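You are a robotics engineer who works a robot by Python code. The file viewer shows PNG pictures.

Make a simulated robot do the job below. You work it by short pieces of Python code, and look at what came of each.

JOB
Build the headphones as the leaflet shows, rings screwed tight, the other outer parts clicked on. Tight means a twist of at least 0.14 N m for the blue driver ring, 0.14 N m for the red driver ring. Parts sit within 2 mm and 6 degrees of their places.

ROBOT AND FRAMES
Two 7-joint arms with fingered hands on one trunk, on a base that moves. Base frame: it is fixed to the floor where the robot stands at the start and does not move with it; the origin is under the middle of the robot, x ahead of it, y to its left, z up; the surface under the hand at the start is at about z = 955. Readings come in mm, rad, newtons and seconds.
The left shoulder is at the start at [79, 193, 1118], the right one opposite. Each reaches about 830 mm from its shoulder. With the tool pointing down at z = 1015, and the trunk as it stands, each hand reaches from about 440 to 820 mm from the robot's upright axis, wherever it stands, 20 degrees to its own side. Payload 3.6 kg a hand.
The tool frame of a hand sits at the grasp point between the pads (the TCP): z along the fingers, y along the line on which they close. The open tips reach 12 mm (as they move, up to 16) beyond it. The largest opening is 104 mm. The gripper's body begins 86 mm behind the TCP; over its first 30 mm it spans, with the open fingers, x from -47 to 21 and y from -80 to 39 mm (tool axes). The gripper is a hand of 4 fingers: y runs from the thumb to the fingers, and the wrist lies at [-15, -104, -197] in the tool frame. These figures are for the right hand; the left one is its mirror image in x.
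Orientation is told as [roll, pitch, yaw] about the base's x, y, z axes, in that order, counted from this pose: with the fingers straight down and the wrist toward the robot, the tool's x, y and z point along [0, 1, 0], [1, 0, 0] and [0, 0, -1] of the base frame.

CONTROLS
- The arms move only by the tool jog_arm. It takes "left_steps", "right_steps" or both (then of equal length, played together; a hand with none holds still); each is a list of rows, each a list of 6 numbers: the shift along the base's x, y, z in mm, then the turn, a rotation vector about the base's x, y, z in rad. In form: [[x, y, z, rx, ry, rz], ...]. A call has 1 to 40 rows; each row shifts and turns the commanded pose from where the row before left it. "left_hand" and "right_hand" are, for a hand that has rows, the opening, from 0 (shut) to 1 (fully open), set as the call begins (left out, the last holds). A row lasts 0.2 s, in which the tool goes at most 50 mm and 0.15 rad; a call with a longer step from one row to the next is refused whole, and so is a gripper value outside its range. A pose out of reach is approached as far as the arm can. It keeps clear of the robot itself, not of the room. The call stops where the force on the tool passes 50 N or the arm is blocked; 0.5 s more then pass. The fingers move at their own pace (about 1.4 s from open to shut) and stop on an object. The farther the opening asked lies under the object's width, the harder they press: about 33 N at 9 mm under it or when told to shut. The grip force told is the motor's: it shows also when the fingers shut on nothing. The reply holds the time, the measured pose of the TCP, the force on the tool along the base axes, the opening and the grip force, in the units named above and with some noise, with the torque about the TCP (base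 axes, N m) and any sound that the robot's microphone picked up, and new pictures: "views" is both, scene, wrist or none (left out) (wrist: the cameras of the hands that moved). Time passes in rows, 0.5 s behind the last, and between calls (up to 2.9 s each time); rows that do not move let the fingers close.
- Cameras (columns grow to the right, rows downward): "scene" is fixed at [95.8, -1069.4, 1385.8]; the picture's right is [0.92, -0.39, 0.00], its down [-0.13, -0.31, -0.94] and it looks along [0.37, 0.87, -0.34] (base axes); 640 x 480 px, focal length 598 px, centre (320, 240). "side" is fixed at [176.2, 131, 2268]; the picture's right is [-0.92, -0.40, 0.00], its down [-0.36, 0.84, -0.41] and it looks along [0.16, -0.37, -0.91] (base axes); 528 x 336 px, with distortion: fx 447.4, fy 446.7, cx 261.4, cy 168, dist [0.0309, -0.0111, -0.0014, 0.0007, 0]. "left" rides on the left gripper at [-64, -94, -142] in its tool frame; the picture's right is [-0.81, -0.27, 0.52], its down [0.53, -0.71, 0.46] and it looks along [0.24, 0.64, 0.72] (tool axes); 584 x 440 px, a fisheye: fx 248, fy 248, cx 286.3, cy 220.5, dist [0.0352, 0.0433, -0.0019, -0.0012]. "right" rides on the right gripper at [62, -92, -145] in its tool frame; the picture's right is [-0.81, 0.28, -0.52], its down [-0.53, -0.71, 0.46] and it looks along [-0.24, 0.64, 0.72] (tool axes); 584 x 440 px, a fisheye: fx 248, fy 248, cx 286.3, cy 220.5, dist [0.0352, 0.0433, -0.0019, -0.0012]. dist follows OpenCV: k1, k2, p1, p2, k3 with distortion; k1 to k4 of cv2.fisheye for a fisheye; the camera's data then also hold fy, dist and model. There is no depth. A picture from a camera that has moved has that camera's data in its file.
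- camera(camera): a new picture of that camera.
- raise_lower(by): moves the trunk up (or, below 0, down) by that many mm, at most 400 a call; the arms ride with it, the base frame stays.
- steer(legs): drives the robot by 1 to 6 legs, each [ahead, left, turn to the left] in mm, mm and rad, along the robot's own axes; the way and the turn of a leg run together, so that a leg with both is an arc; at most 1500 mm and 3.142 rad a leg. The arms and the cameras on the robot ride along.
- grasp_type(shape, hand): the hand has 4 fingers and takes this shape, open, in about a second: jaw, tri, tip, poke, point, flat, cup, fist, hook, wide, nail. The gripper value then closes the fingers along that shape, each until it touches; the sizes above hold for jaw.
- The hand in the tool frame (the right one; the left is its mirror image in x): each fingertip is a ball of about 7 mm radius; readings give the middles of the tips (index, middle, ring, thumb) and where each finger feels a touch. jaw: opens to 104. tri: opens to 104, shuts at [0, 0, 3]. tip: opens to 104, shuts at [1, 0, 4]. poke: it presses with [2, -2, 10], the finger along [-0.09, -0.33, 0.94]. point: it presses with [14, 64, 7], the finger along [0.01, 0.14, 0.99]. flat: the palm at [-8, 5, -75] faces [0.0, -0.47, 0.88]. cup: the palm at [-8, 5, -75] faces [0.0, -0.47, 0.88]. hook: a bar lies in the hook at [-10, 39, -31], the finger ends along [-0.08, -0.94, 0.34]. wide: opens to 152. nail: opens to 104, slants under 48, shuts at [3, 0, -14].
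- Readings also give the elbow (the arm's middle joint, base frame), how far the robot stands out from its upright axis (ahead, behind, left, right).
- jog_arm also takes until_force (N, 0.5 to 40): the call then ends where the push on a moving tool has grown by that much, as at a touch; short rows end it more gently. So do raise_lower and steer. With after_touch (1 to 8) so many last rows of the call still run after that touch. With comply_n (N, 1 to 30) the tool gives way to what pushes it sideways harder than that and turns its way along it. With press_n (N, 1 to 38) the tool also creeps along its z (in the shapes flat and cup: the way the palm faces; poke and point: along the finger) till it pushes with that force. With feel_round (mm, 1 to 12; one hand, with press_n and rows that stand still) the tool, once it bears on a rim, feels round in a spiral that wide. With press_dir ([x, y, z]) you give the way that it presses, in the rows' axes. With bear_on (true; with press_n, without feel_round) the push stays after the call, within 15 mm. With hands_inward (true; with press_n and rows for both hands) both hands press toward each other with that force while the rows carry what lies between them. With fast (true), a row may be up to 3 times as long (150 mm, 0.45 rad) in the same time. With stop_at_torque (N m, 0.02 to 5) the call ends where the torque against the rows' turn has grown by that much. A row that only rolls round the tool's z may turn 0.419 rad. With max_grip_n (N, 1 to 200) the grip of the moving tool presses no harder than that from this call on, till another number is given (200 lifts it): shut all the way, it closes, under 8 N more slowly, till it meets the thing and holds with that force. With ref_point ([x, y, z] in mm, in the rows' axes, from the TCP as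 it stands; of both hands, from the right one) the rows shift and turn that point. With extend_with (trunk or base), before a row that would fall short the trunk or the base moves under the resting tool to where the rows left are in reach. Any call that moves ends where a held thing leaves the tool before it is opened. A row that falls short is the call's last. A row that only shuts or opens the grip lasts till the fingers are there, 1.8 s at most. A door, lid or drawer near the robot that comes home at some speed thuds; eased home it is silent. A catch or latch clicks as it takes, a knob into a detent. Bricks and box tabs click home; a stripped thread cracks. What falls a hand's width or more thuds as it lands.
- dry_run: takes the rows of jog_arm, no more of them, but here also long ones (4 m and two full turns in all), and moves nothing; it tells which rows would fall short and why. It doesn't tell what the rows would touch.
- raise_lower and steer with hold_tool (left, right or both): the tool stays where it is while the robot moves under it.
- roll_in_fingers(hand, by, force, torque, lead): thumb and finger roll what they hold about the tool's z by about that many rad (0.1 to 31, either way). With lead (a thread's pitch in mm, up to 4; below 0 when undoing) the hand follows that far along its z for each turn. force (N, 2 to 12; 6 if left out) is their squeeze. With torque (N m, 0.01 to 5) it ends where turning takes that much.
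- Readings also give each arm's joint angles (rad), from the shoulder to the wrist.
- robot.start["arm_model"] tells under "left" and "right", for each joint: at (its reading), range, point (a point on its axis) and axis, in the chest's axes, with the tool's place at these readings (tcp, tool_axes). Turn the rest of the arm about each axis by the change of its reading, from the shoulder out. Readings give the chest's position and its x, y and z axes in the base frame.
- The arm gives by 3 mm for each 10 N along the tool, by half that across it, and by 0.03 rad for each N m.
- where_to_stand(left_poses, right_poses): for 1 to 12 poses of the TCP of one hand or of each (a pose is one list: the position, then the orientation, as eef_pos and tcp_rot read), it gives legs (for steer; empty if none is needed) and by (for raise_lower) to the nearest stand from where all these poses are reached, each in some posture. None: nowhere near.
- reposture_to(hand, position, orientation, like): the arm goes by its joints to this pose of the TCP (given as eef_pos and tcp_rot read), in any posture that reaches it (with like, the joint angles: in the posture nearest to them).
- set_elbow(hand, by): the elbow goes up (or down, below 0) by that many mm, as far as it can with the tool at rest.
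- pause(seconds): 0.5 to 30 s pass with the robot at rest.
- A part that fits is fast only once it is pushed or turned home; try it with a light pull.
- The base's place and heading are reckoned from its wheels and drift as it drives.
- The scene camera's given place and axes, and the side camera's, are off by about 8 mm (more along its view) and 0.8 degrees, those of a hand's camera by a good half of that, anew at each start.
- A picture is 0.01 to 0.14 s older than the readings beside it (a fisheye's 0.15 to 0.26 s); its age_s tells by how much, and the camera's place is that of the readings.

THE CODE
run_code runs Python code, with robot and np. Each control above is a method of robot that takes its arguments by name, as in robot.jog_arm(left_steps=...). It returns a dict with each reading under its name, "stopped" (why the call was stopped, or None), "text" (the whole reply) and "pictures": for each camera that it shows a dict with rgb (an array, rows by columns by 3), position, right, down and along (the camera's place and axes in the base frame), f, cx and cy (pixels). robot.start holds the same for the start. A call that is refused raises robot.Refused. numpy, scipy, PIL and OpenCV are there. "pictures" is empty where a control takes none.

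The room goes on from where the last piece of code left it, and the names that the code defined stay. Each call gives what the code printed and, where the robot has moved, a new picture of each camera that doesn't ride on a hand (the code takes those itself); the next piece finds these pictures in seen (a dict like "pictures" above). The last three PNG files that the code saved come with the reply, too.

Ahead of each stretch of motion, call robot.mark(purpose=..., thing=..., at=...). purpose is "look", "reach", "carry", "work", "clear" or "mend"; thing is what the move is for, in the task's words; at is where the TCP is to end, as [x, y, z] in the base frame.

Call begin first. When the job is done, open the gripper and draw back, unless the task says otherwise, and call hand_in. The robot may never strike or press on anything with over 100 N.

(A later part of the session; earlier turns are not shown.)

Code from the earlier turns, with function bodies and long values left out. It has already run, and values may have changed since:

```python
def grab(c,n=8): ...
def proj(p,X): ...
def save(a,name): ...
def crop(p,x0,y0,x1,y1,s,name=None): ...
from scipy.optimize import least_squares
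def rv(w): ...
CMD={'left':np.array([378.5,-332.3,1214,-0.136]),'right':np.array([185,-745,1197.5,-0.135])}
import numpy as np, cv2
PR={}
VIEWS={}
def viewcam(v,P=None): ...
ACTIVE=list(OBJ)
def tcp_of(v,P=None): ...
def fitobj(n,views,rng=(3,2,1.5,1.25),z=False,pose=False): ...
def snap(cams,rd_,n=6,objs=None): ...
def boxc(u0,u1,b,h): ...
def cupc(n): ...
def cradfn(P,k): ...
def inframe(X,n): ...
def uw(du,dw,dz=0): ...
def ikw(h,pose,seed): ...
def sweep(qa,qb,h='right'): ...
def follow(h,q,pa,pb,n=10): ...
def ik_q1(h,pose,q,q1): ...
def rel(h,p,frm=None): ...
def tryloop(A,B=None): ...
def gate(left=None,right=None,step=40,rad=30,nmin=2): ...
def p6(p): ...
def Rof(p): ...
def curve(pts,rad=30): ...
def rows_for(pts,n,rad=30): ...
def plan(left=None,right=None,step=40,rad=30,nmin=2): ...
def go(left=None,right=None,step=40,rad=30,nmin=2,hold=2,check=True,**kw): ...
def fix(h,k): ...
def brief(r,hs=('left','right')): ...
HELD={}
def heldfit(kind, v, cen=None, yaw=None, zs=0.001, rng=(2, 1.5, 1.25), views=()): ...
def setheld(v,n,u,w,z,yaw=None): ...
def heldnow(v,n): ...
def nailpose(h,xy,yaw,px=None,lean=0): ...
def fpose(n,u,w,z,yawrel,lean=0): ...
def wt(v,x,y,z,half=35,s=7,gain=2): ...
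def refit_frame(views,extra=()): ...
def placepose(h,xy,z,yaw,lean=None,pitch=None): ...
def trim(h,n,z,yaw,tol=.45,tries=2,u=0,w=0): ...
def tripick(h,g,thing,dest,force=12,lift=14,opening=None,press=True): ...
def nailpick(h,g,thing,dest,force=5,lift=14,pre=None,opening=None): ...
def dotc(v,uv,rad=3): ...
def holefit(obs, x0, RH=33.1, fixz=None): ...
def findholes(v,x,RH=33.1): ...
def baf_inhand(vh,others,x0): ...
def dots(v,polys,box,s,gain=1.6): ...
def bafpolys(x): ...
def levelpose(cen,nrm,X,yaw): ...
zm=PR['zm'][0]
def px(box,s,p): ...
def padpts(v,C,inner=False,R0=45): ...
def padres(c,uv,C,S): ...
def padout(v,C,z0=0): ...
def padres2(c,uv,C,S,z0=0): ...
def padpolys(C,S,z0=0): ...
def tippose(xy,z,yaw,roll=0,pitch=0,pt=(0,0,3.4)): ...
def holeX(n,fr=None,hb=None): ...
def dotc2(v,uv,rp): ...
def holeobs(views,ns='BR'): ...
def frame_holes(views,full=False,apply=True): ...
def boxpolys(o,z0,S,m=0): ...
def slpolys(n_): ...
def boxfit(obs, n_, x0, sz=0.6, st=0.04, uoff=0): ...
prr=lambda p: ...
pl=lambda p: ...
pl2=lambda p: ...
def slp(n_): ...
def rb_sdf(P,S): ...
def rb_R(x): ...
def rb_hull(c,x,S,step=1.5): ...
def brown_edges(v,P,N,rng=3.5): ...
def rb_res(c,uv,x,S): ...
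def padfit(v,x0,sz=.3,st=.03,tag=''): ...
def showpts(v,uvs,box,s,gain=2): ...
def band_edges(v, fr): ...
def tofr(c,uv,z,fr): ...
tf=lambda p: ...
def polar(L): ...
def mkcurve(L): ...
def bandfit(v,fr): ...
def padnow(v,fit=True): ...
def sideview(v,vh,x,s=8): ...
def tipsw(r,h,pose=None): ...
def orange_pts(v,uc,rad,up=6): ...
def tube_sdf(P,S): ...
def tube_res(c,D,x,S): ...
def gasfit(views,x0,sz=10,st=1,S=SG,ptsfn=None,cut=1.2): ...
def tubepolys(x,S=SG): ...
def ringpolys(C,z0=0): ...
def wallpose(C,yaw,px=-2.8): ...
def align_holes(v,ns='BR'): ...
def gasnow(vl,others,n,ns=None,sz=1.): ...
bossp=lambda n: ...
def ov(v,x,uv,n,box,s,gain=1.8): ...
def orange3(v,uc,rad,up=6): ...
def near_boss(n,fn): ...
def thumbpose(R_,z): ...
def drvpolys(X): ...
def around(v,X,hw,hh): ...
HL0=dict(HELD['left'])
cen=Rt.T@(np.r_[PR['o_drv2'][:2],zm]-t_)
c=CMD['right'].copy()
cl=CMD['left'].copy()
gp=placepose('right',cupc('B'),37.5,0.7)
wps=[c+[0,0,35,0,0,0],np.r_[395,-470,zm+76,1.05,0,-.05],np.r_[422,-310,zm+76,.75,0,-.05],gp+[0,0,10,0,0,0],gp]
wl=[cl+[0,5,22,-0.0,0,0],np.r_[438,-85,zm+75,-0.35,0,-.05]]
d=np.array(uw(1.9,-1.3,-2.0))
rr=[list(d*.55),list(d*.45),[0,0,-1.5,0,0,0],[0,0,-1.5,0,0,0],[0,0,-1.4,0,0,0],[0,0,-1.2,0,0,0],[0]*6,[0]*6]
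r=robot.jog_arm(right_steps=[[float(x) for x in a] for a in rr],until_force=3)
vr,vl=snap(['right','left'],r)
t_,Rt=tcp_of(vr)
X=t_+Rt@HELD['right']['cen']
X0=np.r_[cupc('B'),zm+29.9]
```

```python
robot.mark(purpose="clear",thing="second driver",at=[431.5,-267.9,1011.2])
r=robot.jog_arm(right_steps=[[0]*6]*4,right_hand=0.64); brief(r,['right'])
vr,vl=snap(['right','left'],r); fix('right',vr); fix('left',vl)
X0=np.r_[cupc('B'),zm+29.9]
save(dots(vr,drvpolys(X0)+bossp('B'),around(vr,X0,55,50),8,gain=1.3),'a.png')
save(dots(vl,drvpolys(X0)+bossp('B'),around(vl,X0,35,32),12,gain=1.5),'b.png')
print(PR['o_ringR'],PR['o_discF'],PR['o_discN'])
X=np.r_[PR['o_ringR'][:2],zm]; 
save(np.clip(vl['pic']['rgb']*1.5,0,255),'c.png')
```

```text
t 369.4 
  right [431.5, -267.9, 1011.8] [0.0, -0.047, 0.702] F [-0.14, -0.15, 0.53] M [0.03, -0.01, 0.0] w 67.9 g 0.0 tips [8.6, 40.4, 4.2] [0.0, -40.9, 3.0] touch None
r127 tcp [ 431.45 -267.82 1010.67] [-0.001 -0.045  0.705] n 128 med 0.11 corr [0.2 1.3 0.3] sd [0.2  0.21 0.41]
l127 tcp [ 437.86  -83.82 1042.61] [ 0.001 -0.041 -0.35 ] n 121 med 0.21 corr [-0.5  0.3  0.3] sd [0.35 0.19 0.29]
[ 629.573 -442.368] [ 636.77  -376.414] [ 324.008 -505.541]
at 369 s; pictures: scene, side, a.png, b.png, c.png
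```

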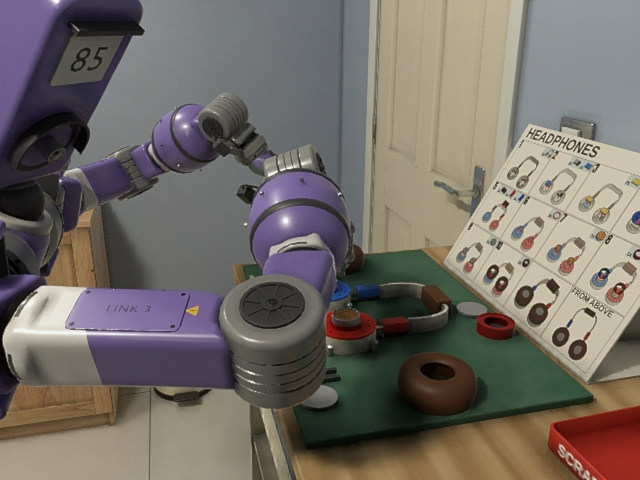

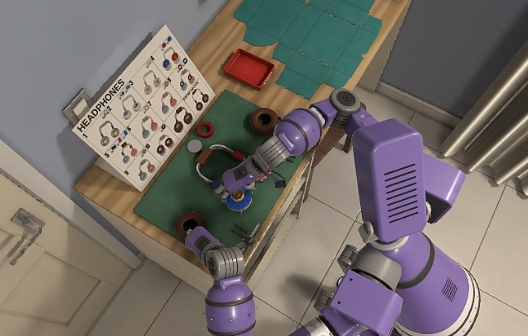

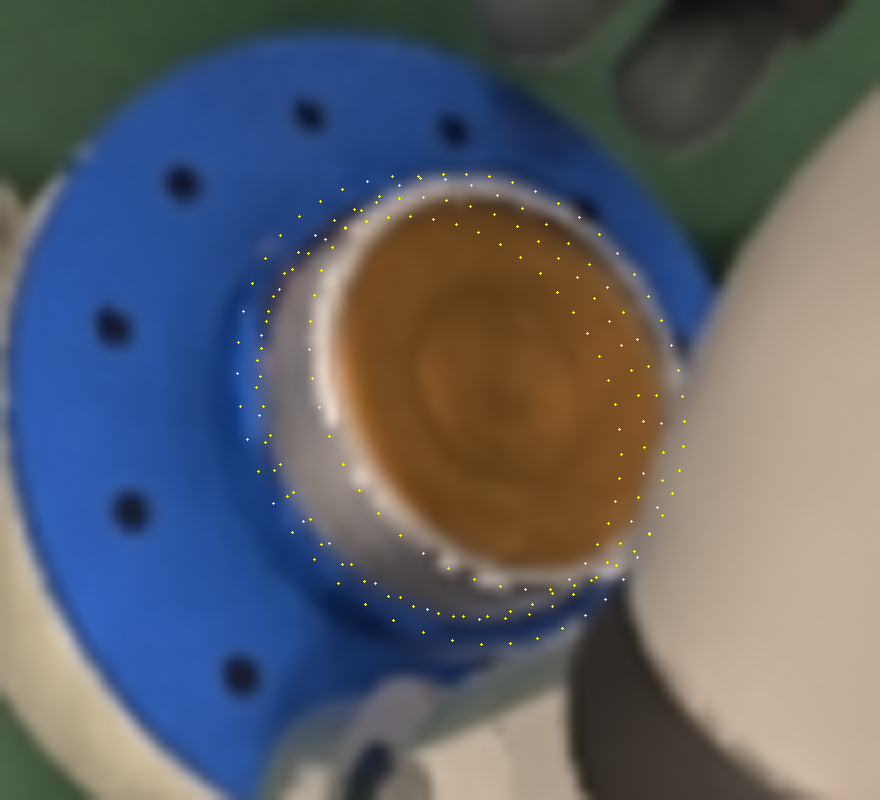

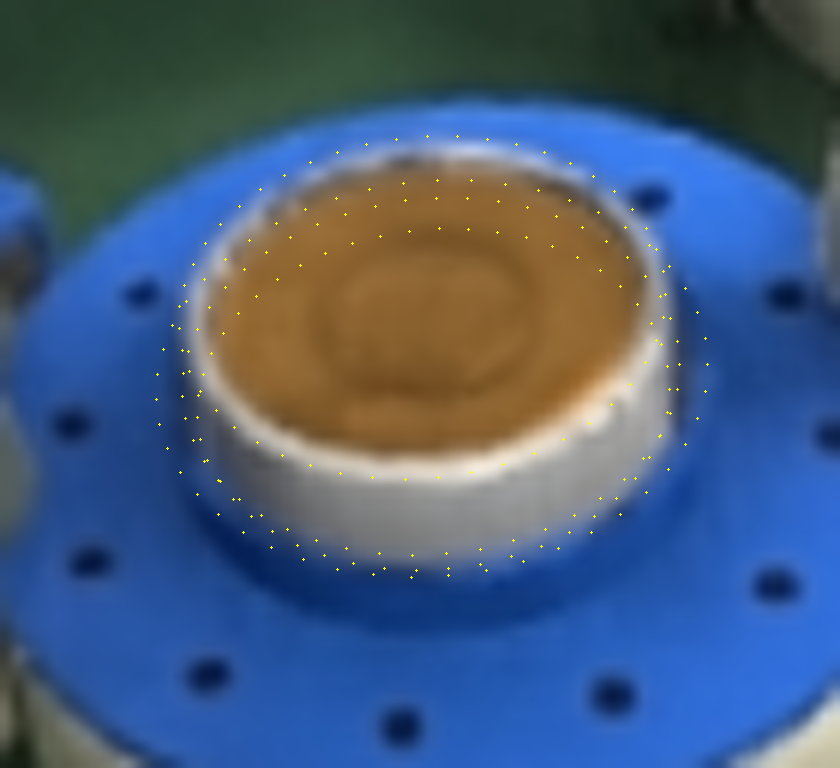

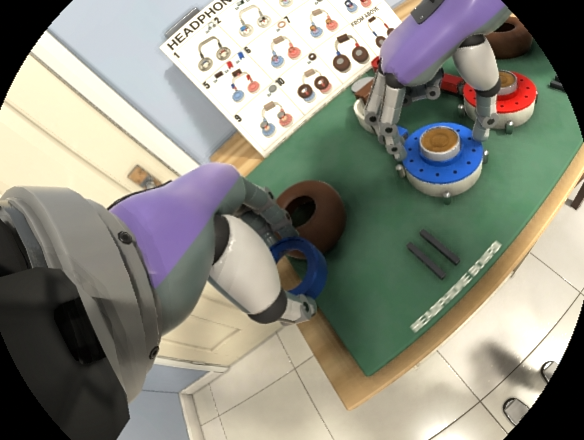

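```python
c=CMD['right'].copy(); cl=CMD['left'].copy()
gRR=tippose(PR['o_ringR'][:2],10.5,0.62,0,-0.05); print(gRR)
wps=[c+[0,0,26,0,0,0],np.r_[530,-360,zm+75,.66,0,-.05],gRR+[0,0,45,0,0,0],gRR+[0,0,26,0,0,0]]
H=HELD['left']; gp=levelpose(H['cen'],H['nrm'],np.r_[cupc('B'),zm+45],0.5); print(gp)
wl=[np.r_[436,-130,zm+78,-0.15,0,-.05],gp+[0,8,16,-.05,0,0],gp]
robot.mark(purpose="carry",thing="blue driver ring",at=[float(x) for x in gp[:3]])
r=go(right=wps,left=wl,step=36,rad=22)
vr,vl=snap(['right','left'],r); fix('right',vr); fix('left',vl)
e,z=heldnow(vl,'B'); t_,Rt=tcp_of(vl); X=t_+Rt@HELD['left']['cen']
save(dots(vl,ringpolys(X[:2],X[2]-zm)+drvpolys(np.r_[cupc('B'),zm+29.9])[1:],around(vl,X,65,60),7),'a.png')
fitobj('ringR',[vr])
X2=np.r_[PR['o_ringR'][:2],zm]
save(dots(vr,ringpolys(X2[:2]),around(vr,X2,100,90),5,gain=1.3),'b.png')
save(np.clip(vr['pic']['rgb']*1.5,0,255),'c.png')
frame_holes([vl],apply=False)
```

```text
[ 629.435 -442.467  981.214    0.62     0.      -0.05 ]
[ 431.042 -269.006 1026.311    0.5      0.      -0.042]
t 372.3 
  left [434.7, -268.3, 1025.5] [0.004, -0.038, 0.497] F [0.29, -0.19, -0.16] M [0.02, 0.04, -0.05] w 46.1 g 9.9 tips [-8.1, 28.5, 4.2] [-1.6, -31.6, 3.2] touch [[-8.0, 23.4, 3.9], [8.1, 24.4, 4.2], None, [0.3, -26.2, 2.9]]
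  right [629.6, -442.1, 1007.3] [0.003, -0.044, 0.618] F [-0.12, -0.03, -0.29] M [0.0, 0.0, -0.03] w 67.9 g 0.0 tips [8.6, 40.4, 4.2] [0.0, -40.9, 3.0] touch None
r128 tcp [ 630.6  -442.02 1006.47] [ 0.003 -0.043  0.619] n 261 med 0.11 corr [ 0.2  1.5 -0.9] sd [0.16 0.08 0.25]
l128 tcp [ 433.69 -267.8  1027.16] [ 0.005 -0.036  0.497] n 316 med 0.15 corr [0.7 0.6 1.4] sd [0.14 0.19 0.12]
part at u,w [2.36 1.55] z 45.85 yaw None
ringR [ 629.604 -442.417] z [-0.] sd [0.068 0.082] n 95 med 0.12
frame [ 422.561 -327.493   -0.137]  {'l128B': 5, 'l128R': 10} med px 0.24
at 372 s; pictures: scene, side, a.png, b.png, c.png
```

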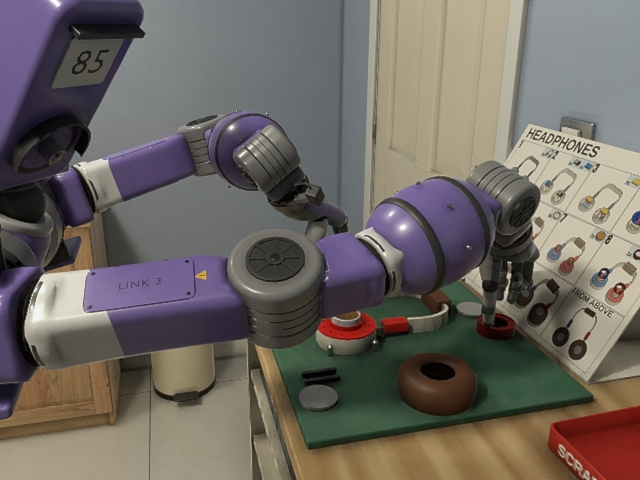

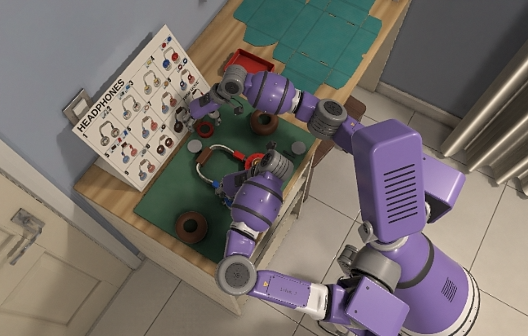

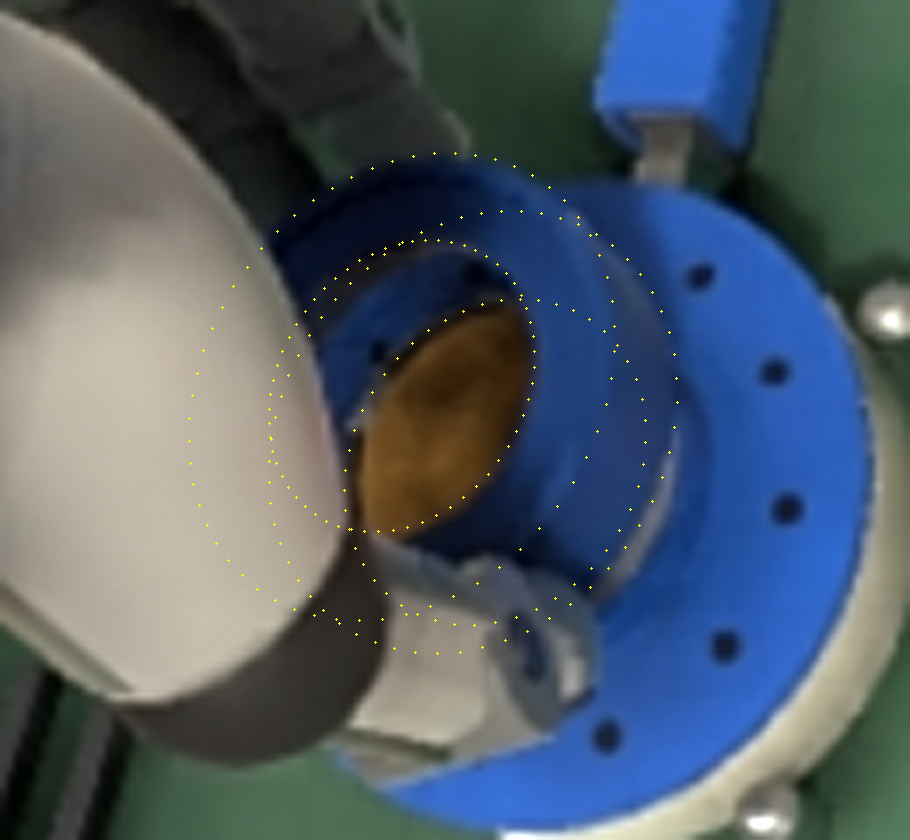

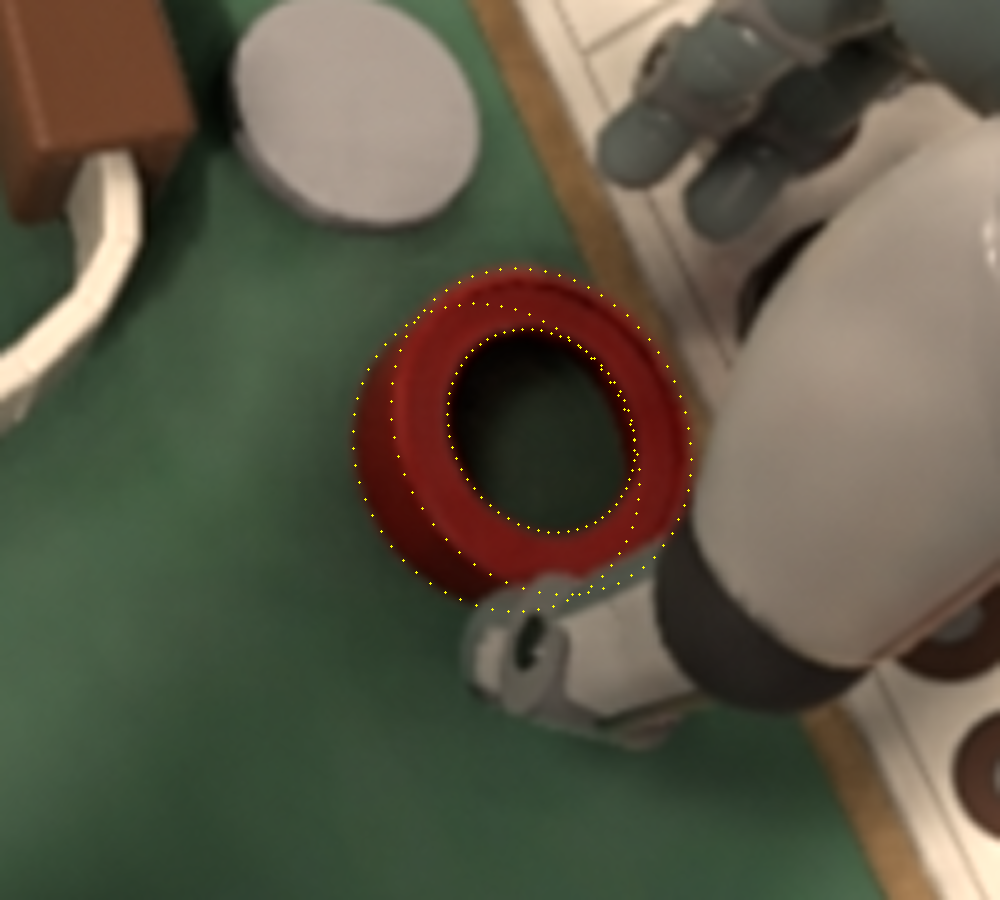

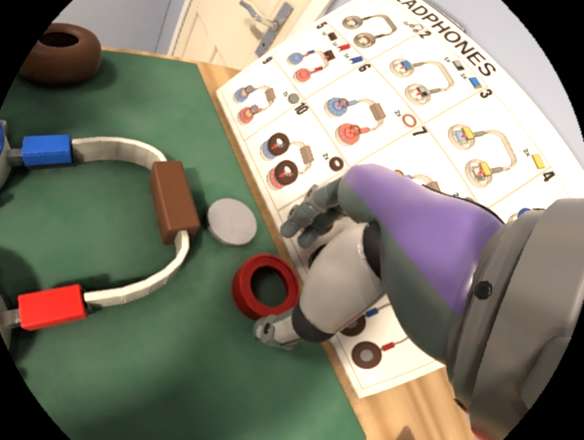

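```python
from scipy.ndimage import map_coordinates, gaussian_filter
print(PR['S_ring'])
def ring3(x,S,n=72):
    # x: bottom centre (tool or world), tilt a,b ; returns circles
    Rr=rv(np.array([x[3],x[4],0.])); t=np.arange(n)*2*np.pi/n
    return [x[:3]+np.c_[R_*np.cos(t),R_*np.sin(t),np.full(n,z_)]@Rr.T for R_,z_ in S]
RS=((27.1,16.15),(27.1,0),(17,14.4))
def edgefit(views,x0,S,sel,rngs=(2.5,1.6,1.2),prior=(3,3,3,.06,.06),free=(0,1,2,3,4),show=None,minG=4):
    # views: list; sel(v,k,uv,Xc,x)-> bool mask of usable model points
    x=np.array(x0,float); free=list(free)
    for g in rngs:
        obs=[]
        for v in views:
            cam=viewcam(v); img=gaussian_filter(v['pic']['rgb'].astype(float),(.5,.5,0))
            for k,Xc in enumerate(ring3(x,S)):
                uv=proj(cam,Xc); tg=np.roll(uv,-1,0)-np.roll(uv,1,0); nn=np.c_[tg[:,1],-tg[:,0]]; nn/=np.linalg.norm(nn,axis=1)[:,None]
                for i in np.where(sel(v,k,uv,Xc,x))[0]:
                    s=np.arange(-g-.5,g+.51,.25); P=uv[i]+s[:,None]*nn[i]
                    pr=np.stack([map_coordinates(img[...,c],[P[:,1],P[:,0]],order=1) for c in range(3)],1)
                    G=np.linalg.norm(pr[4:]-pr[:-4],axis=1); j=np.argmax(G)
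                    if 0<j<len(G)-1 and G[j]>minG:
                        w=np.clip(G-.6*G[j],0,None); lo,hi=max(0,j-4),j+5; so=(s[2:-2][lo:hi]*w[lo:hi]).sum()/w[lo:hi].sum()
                        obs.append((v,cam,k,i,uv[i]+so*nn[i],nn[i]))
        def f(p):
            y=x.copy(); y[free]=p; C=ring3(y,S); U={v['id']:[proj(viewcam(v),c) for c in C] for v in views}
            return np.r_[[(U[v['id']][k][i]-q)@n_/.25 for v,cam,k,i,q,n_ in obs],((y-x0)/prior)[free]]
        s_=least_squares(f,x[free],loss='soft_l1'); x[free]=s_.x
    sd=np.sqrt(np.diag(np.linalg.inv(s_.jac.T@s_.jac)))
    print('fit',x.round(3),'sd',sd.round(3),'n',len(obs),'med',round(np.median(abs(s_.fun[:len(obs)]))*.25,2))
    return x,obs
def showfit(v,x,S,obs,hw=60,hh=55,s=7,gain=1.8):
    box=around(v,x[:3]+[0,0,6],hw,hh); a=dots(v,ring3(x,S),box,s,gain)
    for w_,cam,k,i,q,n_ in obs:
        if w_ is v: cv2.circle(a,tuple(((q-box[:2]+.5)*s-.5).round().astype(int).tolist()),2,(255,0,255),-1)
    return a
def selring(v,k,uv,Xc,x):
    cam=viewcam(v)['position']; c=Xc.mean(0); rad=(Xc-c); rad/=np.linalg.norm(rad,axis=1)[:,None]; d=cam-Xc; d[:,2]=0; d/=np.linalg.norm(d,axis=1)[:,None]; f=(rad*d).sum(1)
    m=[f<-.15,f>.2,np.ones(len(f),bool)][k]
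    if v['cam'] in('left','right') and v.get('own',True):
        u=uv[:,0] if v['cam']=='left' else None
        t_,Rt=tcp_of(v); L=(Xc-t_)@Rt; sg=1 if v['cam']=='left' else -1
        if k==0: m&=(L[:,0]*sg<7)&(L[:,1]>0)
        if k==1: m&=(L[:,0]*sg<-17)|((L[:,0]*sg<-8)&(L[:,1]>0))
        if k==2: m&=(L[:,0]*sg<5)&(L[:,1]>-14)
    return m
ims=[]
for k in ('l122','l123','l127','l128'):
    v=VIEWS[k]; t_,Rt=tcp_of(v); X=t_+Rt@HL0['cen']
    x,obs=edgefit([v],np.r_[X,0,0],RS,selring)
    print(k,'cen',(Rt.T@(x[:3]-t_)).round(2),'nrm',(Rt.T@rv(np.array([x[3],x[4],0]))[:,2]).round(3))
    ims.append(showfit(v,x,RS,obs,s=6))
save(np.vstack([np.hstack(ims[:2]),np.hstack(ims[2:])]),'a.png')
```

```text
[27.012 17.005 16.158 14.43 ]
fit [ 433.643 -107.975  967.65    -0.021   -0.023] sd [0.18  0.735 0.964 0.012 0.012] n 56 med 0.1
l122 cen [ 1.27 -0.42 13.66] nrm [-0.023  0.021 -1.   ]
fit [ 433.828 -108.973  987.578   -0.025   -0.015] sd [0.195 0.845 1.114 0.012 0.013] n 56 med 0.09
l123 cen [ 1.4   0.31 14.68] nrm [-0.014  0.016 -1.   ]
fit [ 439.346  -81.815 1028.134    0.      -0.036] sd [0.848 0.189 1.096 0.016 0.009] n 52 med 0.16
l127 cen [ 2.38  0.1  14.49] nrm [-0.012  0.007 -1.   ]
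fit [ 431.69  -266.94  1014.831    0.044    0.017] sd [0.729 0.603 1.229 0.01  0.02 ] n 50 med 0.24
l128 cen [ 1.65 -1.79 12.28] nrm [-0.042  0.03  -0.999]
at 372 s; pictures: a.png
```

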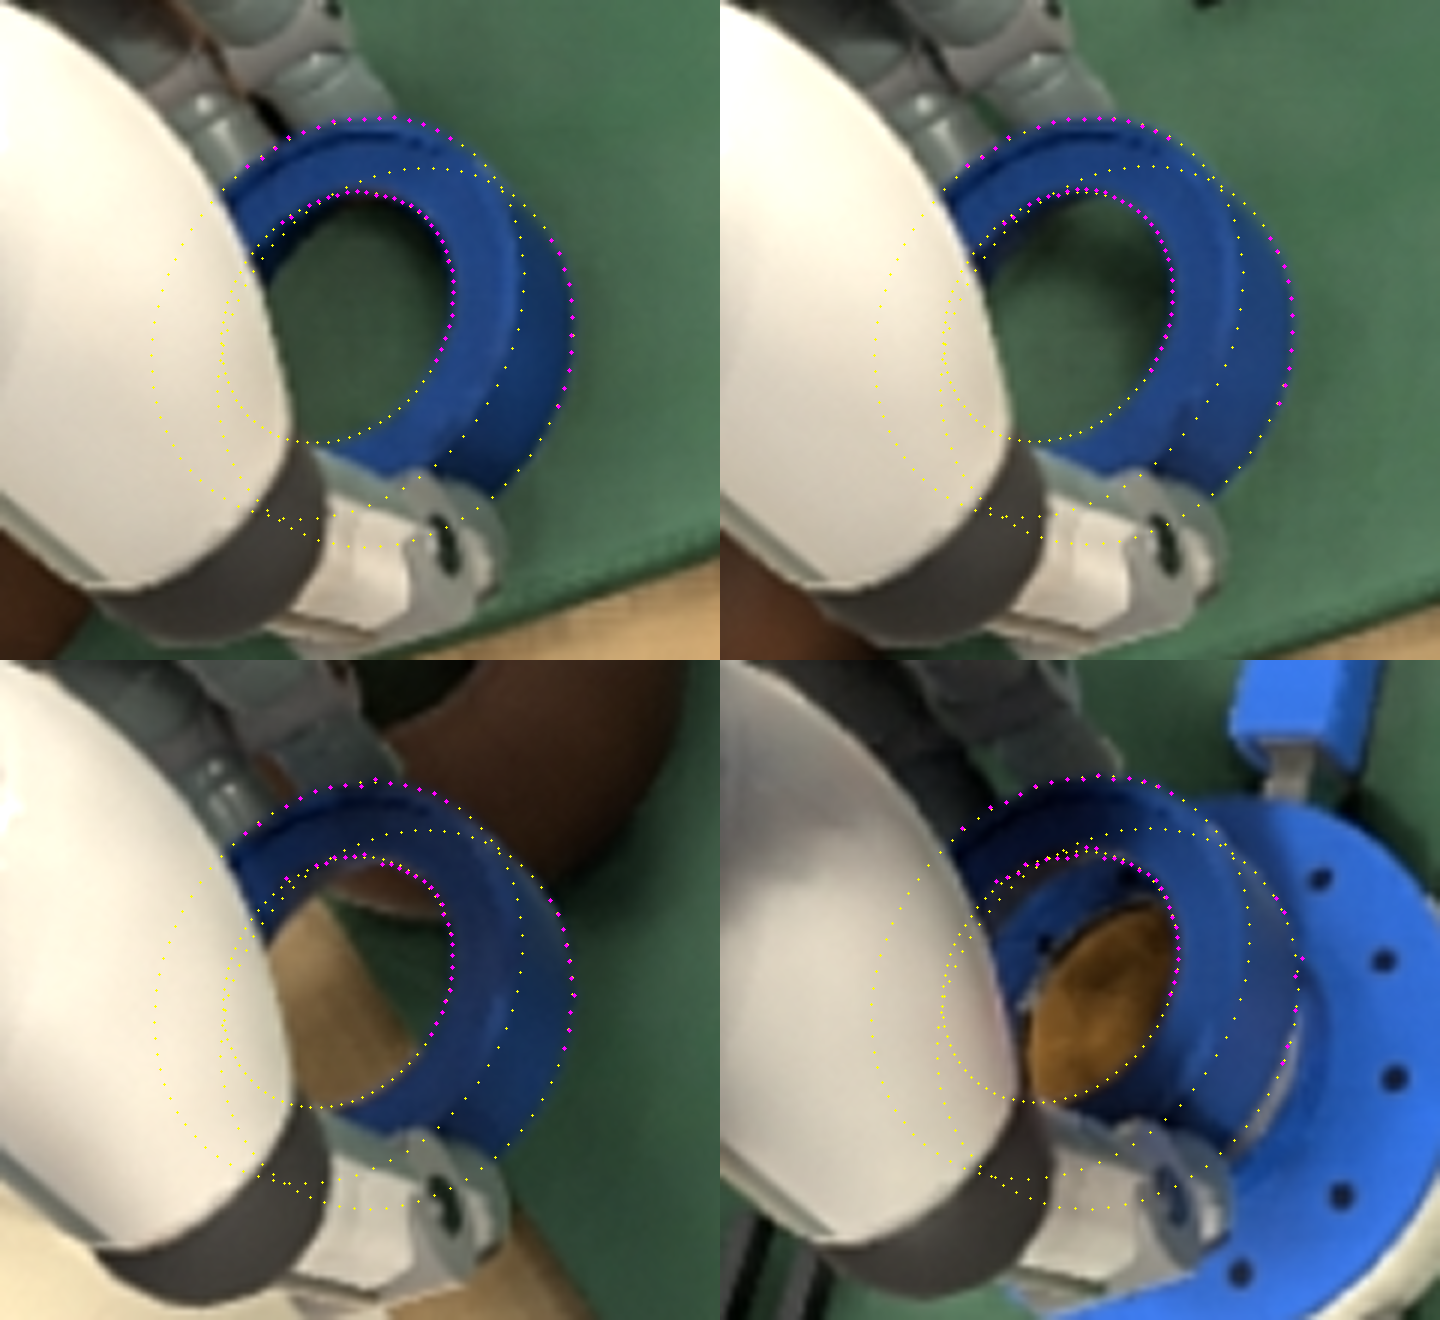

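```python
res={}
for k in ('l122','l127','l128'):
    v=VIEWS[k]; t_,Rt=tcp_of(v); X=t_+Rt@HL0['cen']; nw=Rt@HL0['nrm']
    x,obs=edgefit([v],np.r_[X,-nw[1],nw[0]],RS,selring,free=(0,1)); res[k]=Rt.T@(x[:3]-t_); print(k,res[k].round(2))
HELD['left']['cen']=HL0['cen']+(0.5*(res['l127']+res['l128'])-res['l122']); print(HELD['left']['cen'])
e,z=heldnow(vl,'B')
H=HELD['left']; gp=levelpose(H['cen'],H['nrm'],np.r_[cupc('B')+[0.3,0.1],zm+36],0.5); print(gp,CMD['left'])
gRR=tippose(PR['o_ringR'][:2],10.5,0.62,0,-0.05)
robot.mark(purpose="carry",thing="blue driver ring",at=[float(x) for x in gp[:3]])
r=go(left=[gp+[0,0,6.5,0,0,0],gp],right=[gRR+[0,0,16,0,0,0],gRR],step=7,rad=3,until_force=3)
vr,vl=snap(['right','left'],r); fix('right',vr); fix('left',vl)
e,z=heldnow(vl,'B'); t_,Rt=tcp_of(vl); X=t_+Rt@HELD['left']['cen']
save(dots(vl,ringpolys(X[:2],X[2]-zm)+drvpolys(np.r_[cupc('B'),zm+29.9])[1:],around(vl,X,65,60),7),'a.png')
X2=np.r_[PR['o_ringR'][:2],zm]; print(CMD['right']-gRR)
save(dots(vr,ringpolys(X2[:2]),around(vr,X2,100,90),5,gain=1.3),'b.png')
frame_holes([vl],apply=False)
```

```text
fit [ 433.323 -107.938  967.319   -0.      -0.   ] sd [0.051 0.064] n 57 med 0.2
l122 [ 0.95 -0.47 13.99]
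fit [ 438.429  -81.895 1028.614    0.001    0.001] sd [0.079 0.057] n 51 med 0.26
l127 [ 1.99 -0.71 13.98]
fit [ 432.582 -266.804 1013.173    0.001    0.008] sd [0.08  0.073] n 50 med 0.35
l128 [ 1.34 -1.   13.97]
[ 1.698 -1.037 13.964]
part at u,w [1.63 1.89] z 45.86 yaw None
[ 432.018 -269.346 1017.313    0.5      0.      -0.042] [ 433.693 -267.802 1027.16     0.497    0.      -0.042]
t 374.0 
  left [431.9, -269.8, 1016.9] [0.002, -0.041, 0.504] F [0.66, -0.24, -0.3] M [-0.01, -0.01, 0.01] w 46.1 g 9.8 tips [-8.1, 28.5, 4.2] [0.6, -32.4, 3.8] touch [[-8.4, 24.0, 4.0], [8.3, 25.6, 4.3], None, [0.5, -26.6, 3.4]]
  right [627.9, -443.9, 981.0] [0.001, -0.044, 0.618] F [0.24, 0.4, 0.18] M [-0.01, -0.01, -0.02] w 67.9 g 0.0 tips [8.6, 40.4, 4.2] [0.0, -40.9, 3.0] touch None
r129 tcp [ 628.61 -443.16  980.99] [ 0.    -0.042  0.616] n 255 med 0.09 corr [1.5 0.3 0.3] sd [0.16 0.07 0.22]
l129 tcp [ 430.94 -269.81 1016.43] [ 0.004 -0.036  0.505] n 283 med 0.12 corr [ 0.9 -0.8  0.8] sd [0.13 0.19 0.13]
part at u,w [-0.83 -0.48] z 35.12 yaw None
[-0.854 -0.642 -0.22  -0.004  0.     0.   ]
frame [ 422.554 -327.663   -0.136]  {'l129B': 4, 'l129R': 10} med px 0.23
at 374 s; pictures: scene, side, a.png, b.png
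```

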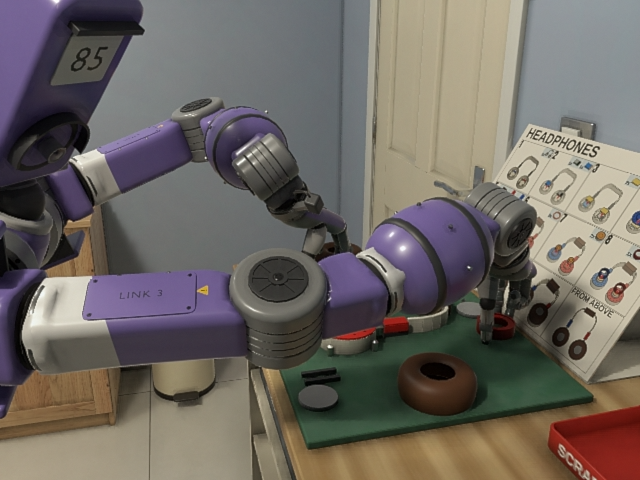

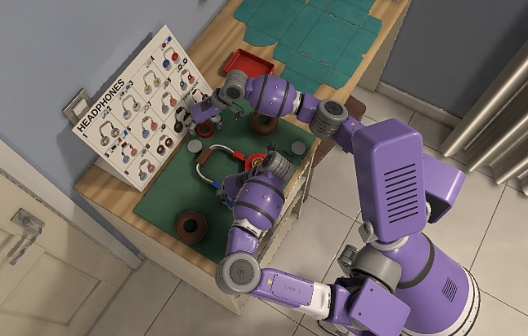

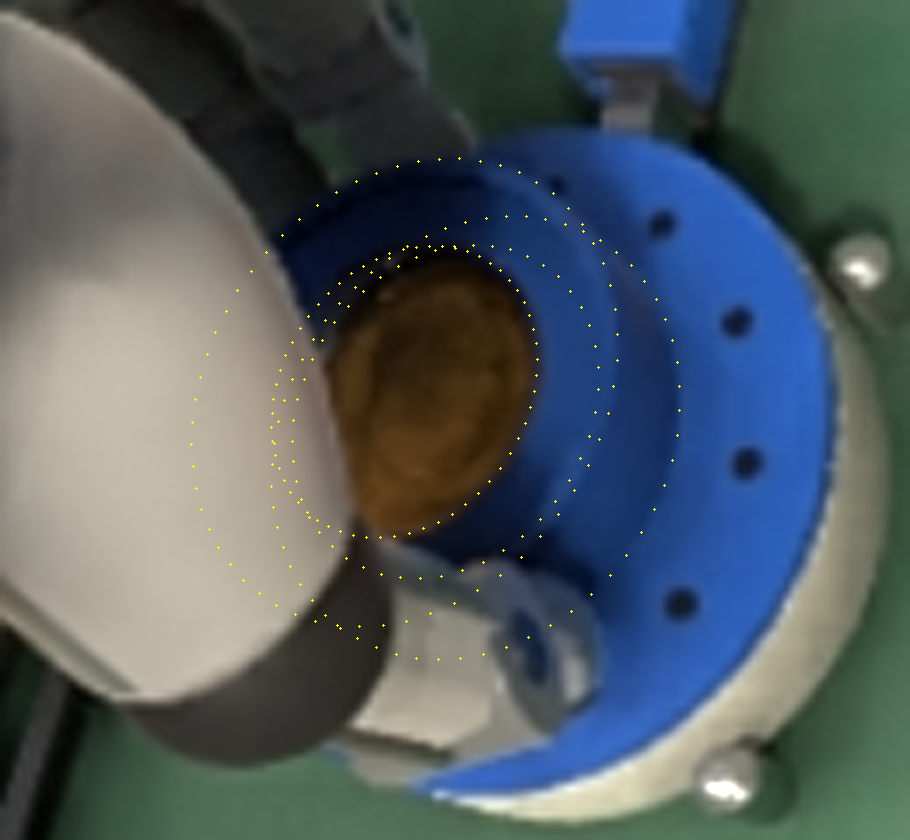

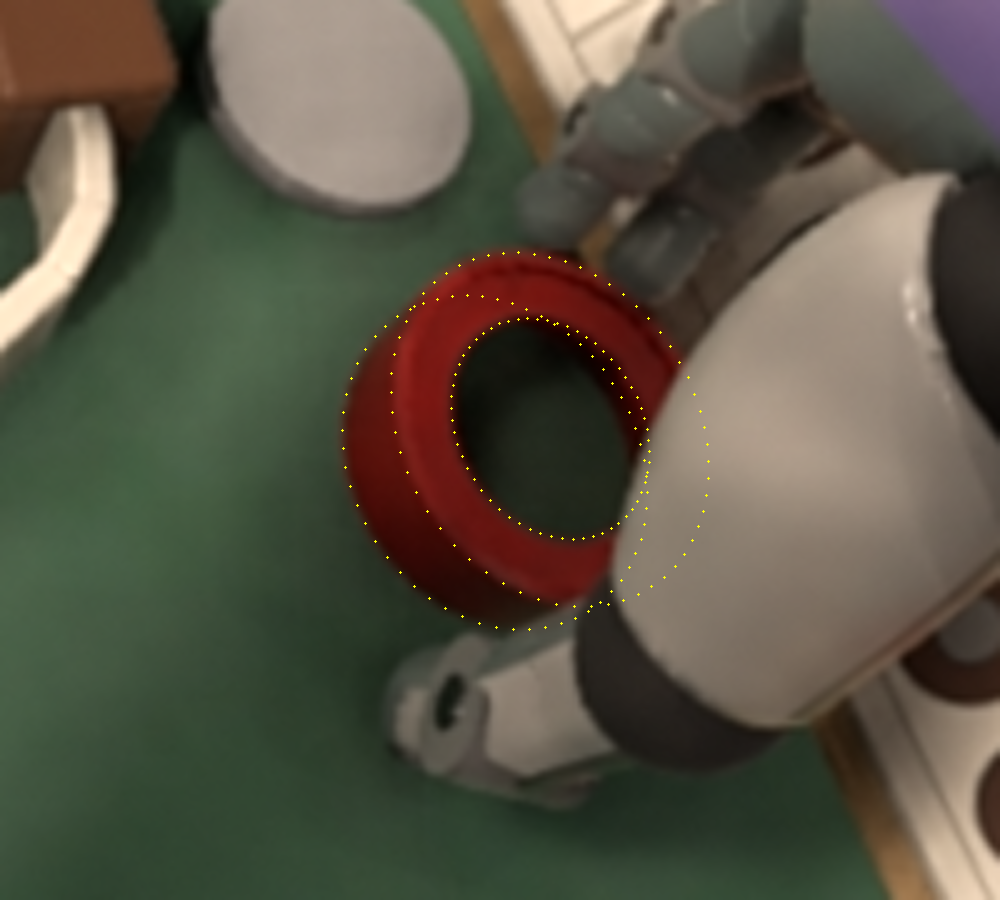

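```python
robot.mark(purpose="carry",thing="blue driver ring",at=[432.0,-269.5,1011.5])
d=np.array(uw(1.1,0.4,-0.5))
ll=[list(d)]+[[0,0,-1.0,0,0,0]]*6+[[0]*6]
rr=[[0.8,0.6,0.2,0,0,0]]+[[0]*6]*7
r=robot.jog_arm(left_steps=[[float(x) for x in a] for a in ll],right_steps=rr,right_hand=0,max_grip_n=10,until_force=3); brief(r)
vr,vl=snap(['right','left'],r); fix('right',vr); fix('left',vl)
e,z=heldnow(vl,'B'); t_,Rt=tcp_of(vl); X=t_+Rt@HELD['left']['cen']
save(dots(vl,ringpolys(X[:2],X[2]-zm)+drvpolys(np.r_[cupc('B'),zm+29.9])[1:],around(vl,X,65,60),7),'a.png')
X2=np.r_[PR['o_ringR'][:2],zm]
save(dots(vr,ringpolys(X2[:2]),around(vr,X2,100,90),5,gain=1.3),'b.png')
frame_holes([vl],apply=False)
```

```text
t 375.8 stopped in row 6 (left hand): the force on the tool changed by as much as was asked; the commanded pose now lies on the row's line, as far along as the tool got
  left [433.2, -269.1, 1013.4] [0.002, -0.039, 0.504] F [-0.2, 0.5, 1.4] M [-0.01, 0.02, 0.01] w 46.1 g 10.0 tips [-8.1, 28.5, 4.2] [0.6, -32.4, 3.8] touch [[-8.2, 23.4, 4.7], [7.7, 25.2, 3.7], None, [1.1, -26.9, 2.6]]
  right [630.2, -442.8, 981.7] [0.001, -0.044, 0.618] F [0.2, 0.1, -0.7] M [0.01, 0.05, 0.01] w 46.8 g 9.5 tips [9.3, 30.1, 4.2] [0.4, -31.5, 2.2] touch [[6.6, 24.3, 3.7], [-7.1, 24.4, 3.8], None, [-0.2, -26.4, 1.7]]
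r130 tcp [ 630.97 -442.39  980.21] [ 0.002 -0.043  0.618] n 237 med 0.08 corr [ 1.7  0.9 -0.7] sd [0.18 0.09 0.23]
l130 tcp [ 432.08 -269.57 1014.22] [ 0.003 -0.035  0.506] n 245 med 0.12 corr [-0.2  0.1  0.9] sd [0.13 0.2  0.13]
part at u,w [ 0.26 -0.11] z 32.92 yaw None
frame [ 422.652 -327.712   -0.134]  {'l130B': 3, 'l130R': 10} med px 0.21
at 376 s; pictures: scene, side, a.png, b.png
```

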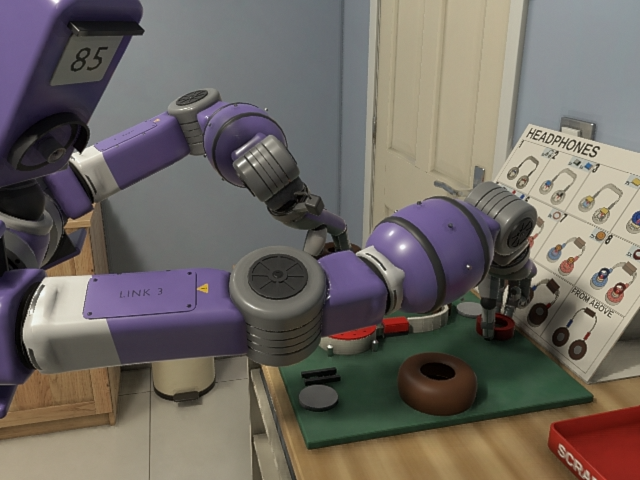

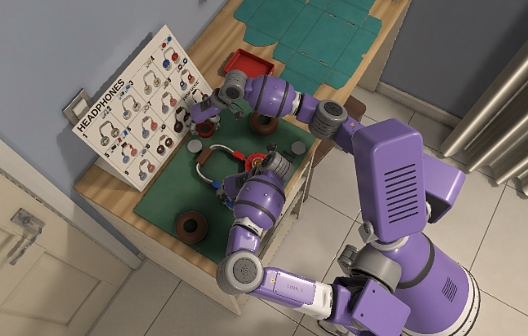

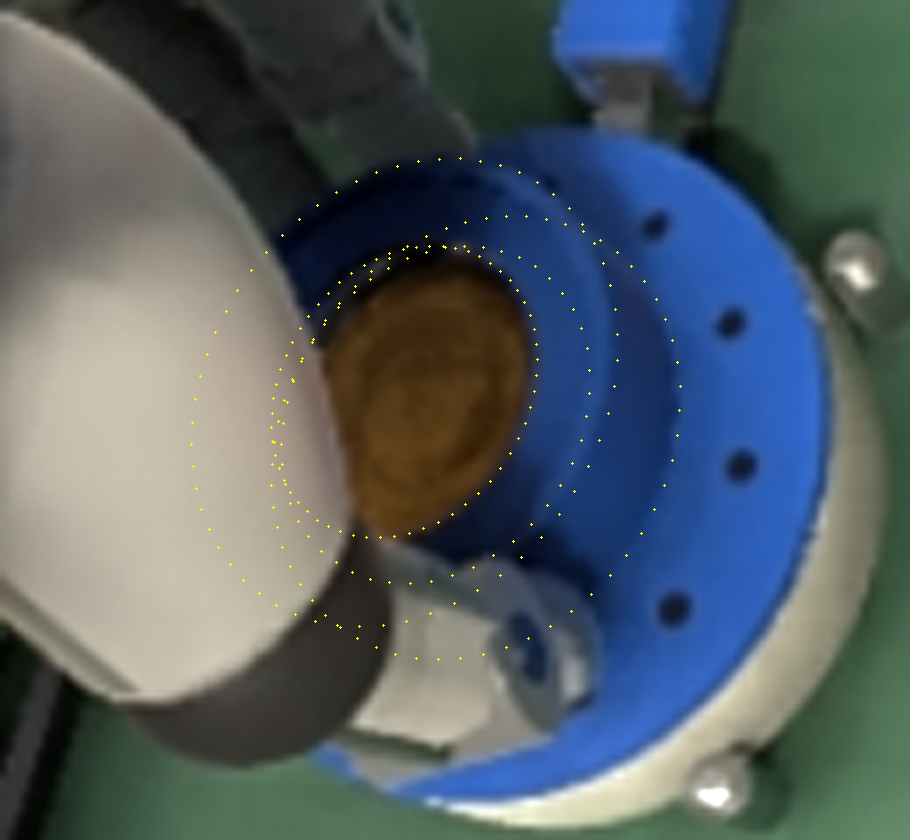

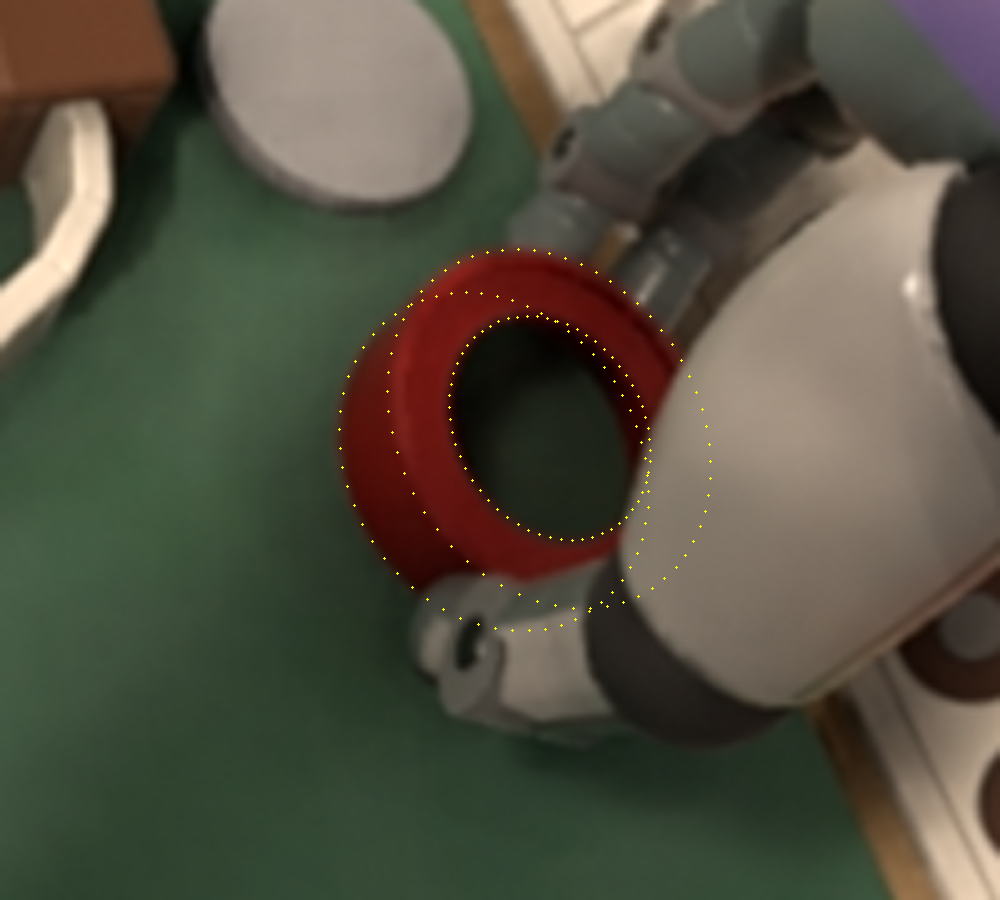

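```python
ACTIVE.remove('ringR')
if 'ringR' in vr['objs']:
    vr['objs'].remove('ringR'); vr['E']=[e for e in vr['E'] if e['obj']!='ringR']
t_,Rt=tcp_of(vr); cen=Rt.T@(np.r_[PR['o_ringR'][:2],zm]-t_)
n=heldfit('ring',vr,cen=cen,yaw=None); HELD['right']['nrm']=Rt.T@np.array([0,0,1.]); HR0=dict(HELD['right']); vR0=vr
def turn(h,ang,n,press=3,torque=0.15,hold=2,off=None,**kw):
    R_=Rof(CMD[h]); ref=R_@HELD[h]['cen'] if off is None else off
    rows=[[0,0,0,0,0,float(ang/n)]]*n+[[0]*6]*hold
    k={h+'_steps':rows,'ref_point':[float(x) for x in ref]}
    tx=robot.dry_run(**k)['text'].split('\n')[0]
    if 'every row' not in tx: print('DRY',tx); raise RuntimeError
    if press: k['press_n']=press
    r=robot.jog_arm(**k,stop_at_torque=torque,**kw); brief(r,[h]); CMD[h][3]=r[h+'_tcp_rot'][2]; return r
robot.mark(purpose="work",thing="blue driver ring",at=[432.0,-269.0,1012.0])
r=turn('left',-1.1,8)
vl,=snap(['left'],r); fix('left',vl)
e,z=heldnow(vl,'B'); t_,Rt=tcp_of(vl); X=t_+Rt@HELD['left']['cen']
save(dots(vl,ringpolys(X[:2],X[2]-zm),around(vl,X,65,60),7),'a.png')
frame_holes([vl],apply=False)
```

```text
held_r130 [ 629.545 -442.5  ] z [0.] sd [0.074 0.076] n 85 med 0.14
in hand [ 0.71 -1.77 12.83] None
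t 377.9 
  left [431.3, -270.1, 1013.5] [0.001, -0.042, -0.601] F [-0.17, 0.45, 2.66] M [0.03, 0.04, 0.04] w 46.1 g 10.2 tips [-8.1, 28.5, 4.2] [0.6, -32.4, 3.8] touch [[-7.0, 24.3, 3.6], [8.1, 25.8, 4.2], None, [1.2, -27.1, 2.6]]
l131 tcp [ 430.36 -268.73 1013.67] [-0.001 -0.036 -0.601] n 285 med 0.12 corr [0.1 1.7 0.1] sd [0.18 0.14 0.13]
part at u,w [0.21 1.17] z 32.36 yaw None
frame [ 423.205 -326.477   -0.139]  {'l131B': 4, 'l131R': 7} med px 0.18
at 378 s; pictures: scene, side, a.png
```

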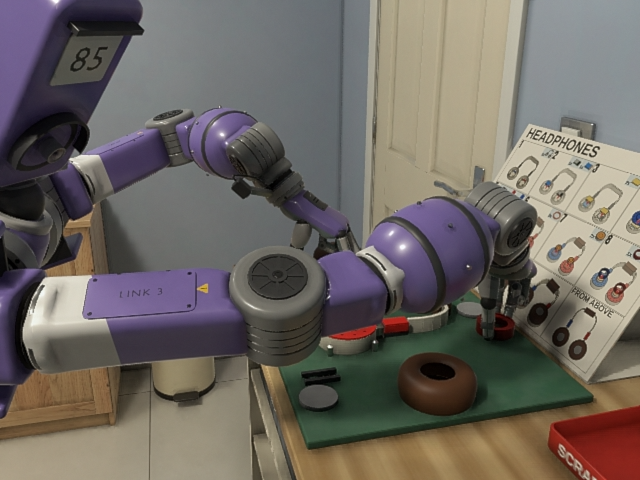

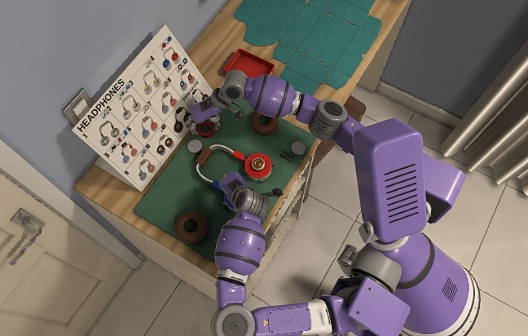

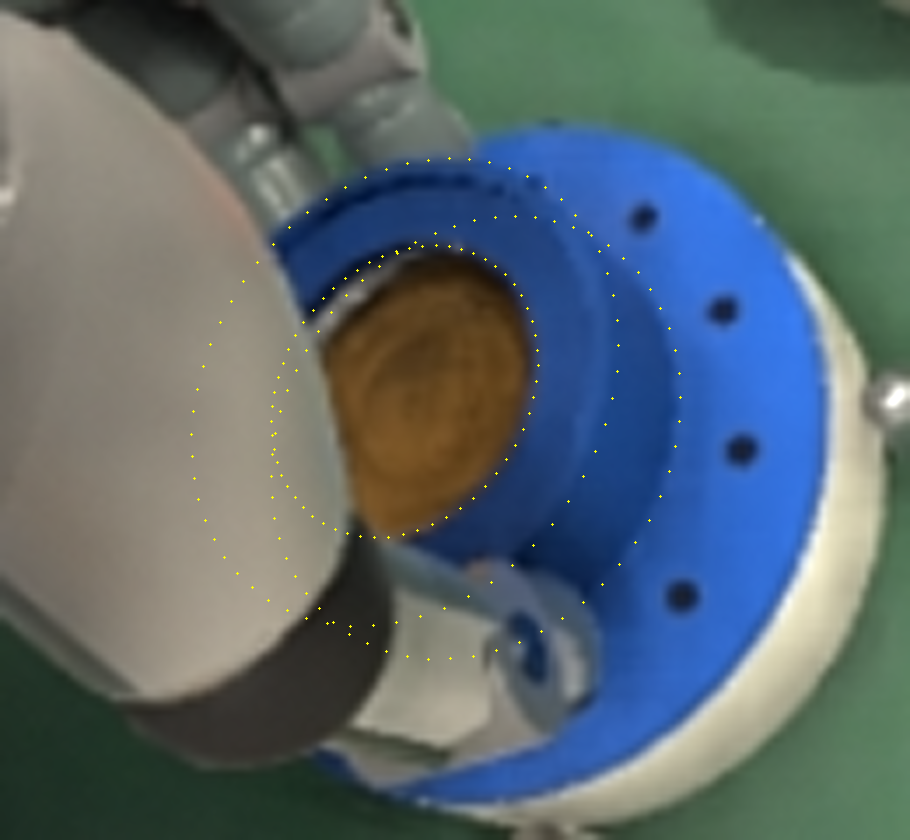

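```python
r=turn('left',-1.55,11)
vs,vd=snap(['scene','side'],r)
C=np.r_[cupc('B'),zm+36]
save(np.clip(crop(vs['pic'],*around(vs,C,45,35),10)*1.8,0,255),'a.png')
vl_=grab('left'); save(np.clip(vl_['rgb']*1.5,0,255),'b.png')
```

```text
t 380.7 
  left [430.7, -267.8, 1012.1] [0.006, -0.042, -2.148] F [0.01, 0.94, 3.55] M [-0.01, -0.05, 0.0] w 45.7 g 10.5 tips [-8.1, 28.5, 4.2] [0.6, -32.4, 3.8] touch [[-6.9, 23.7, 4.1], [8.2, 24.6, 3.7], None, [0.0, -27.9, 3.3]]
at 381 s; pictures: scene, side, a.png, b.png
```

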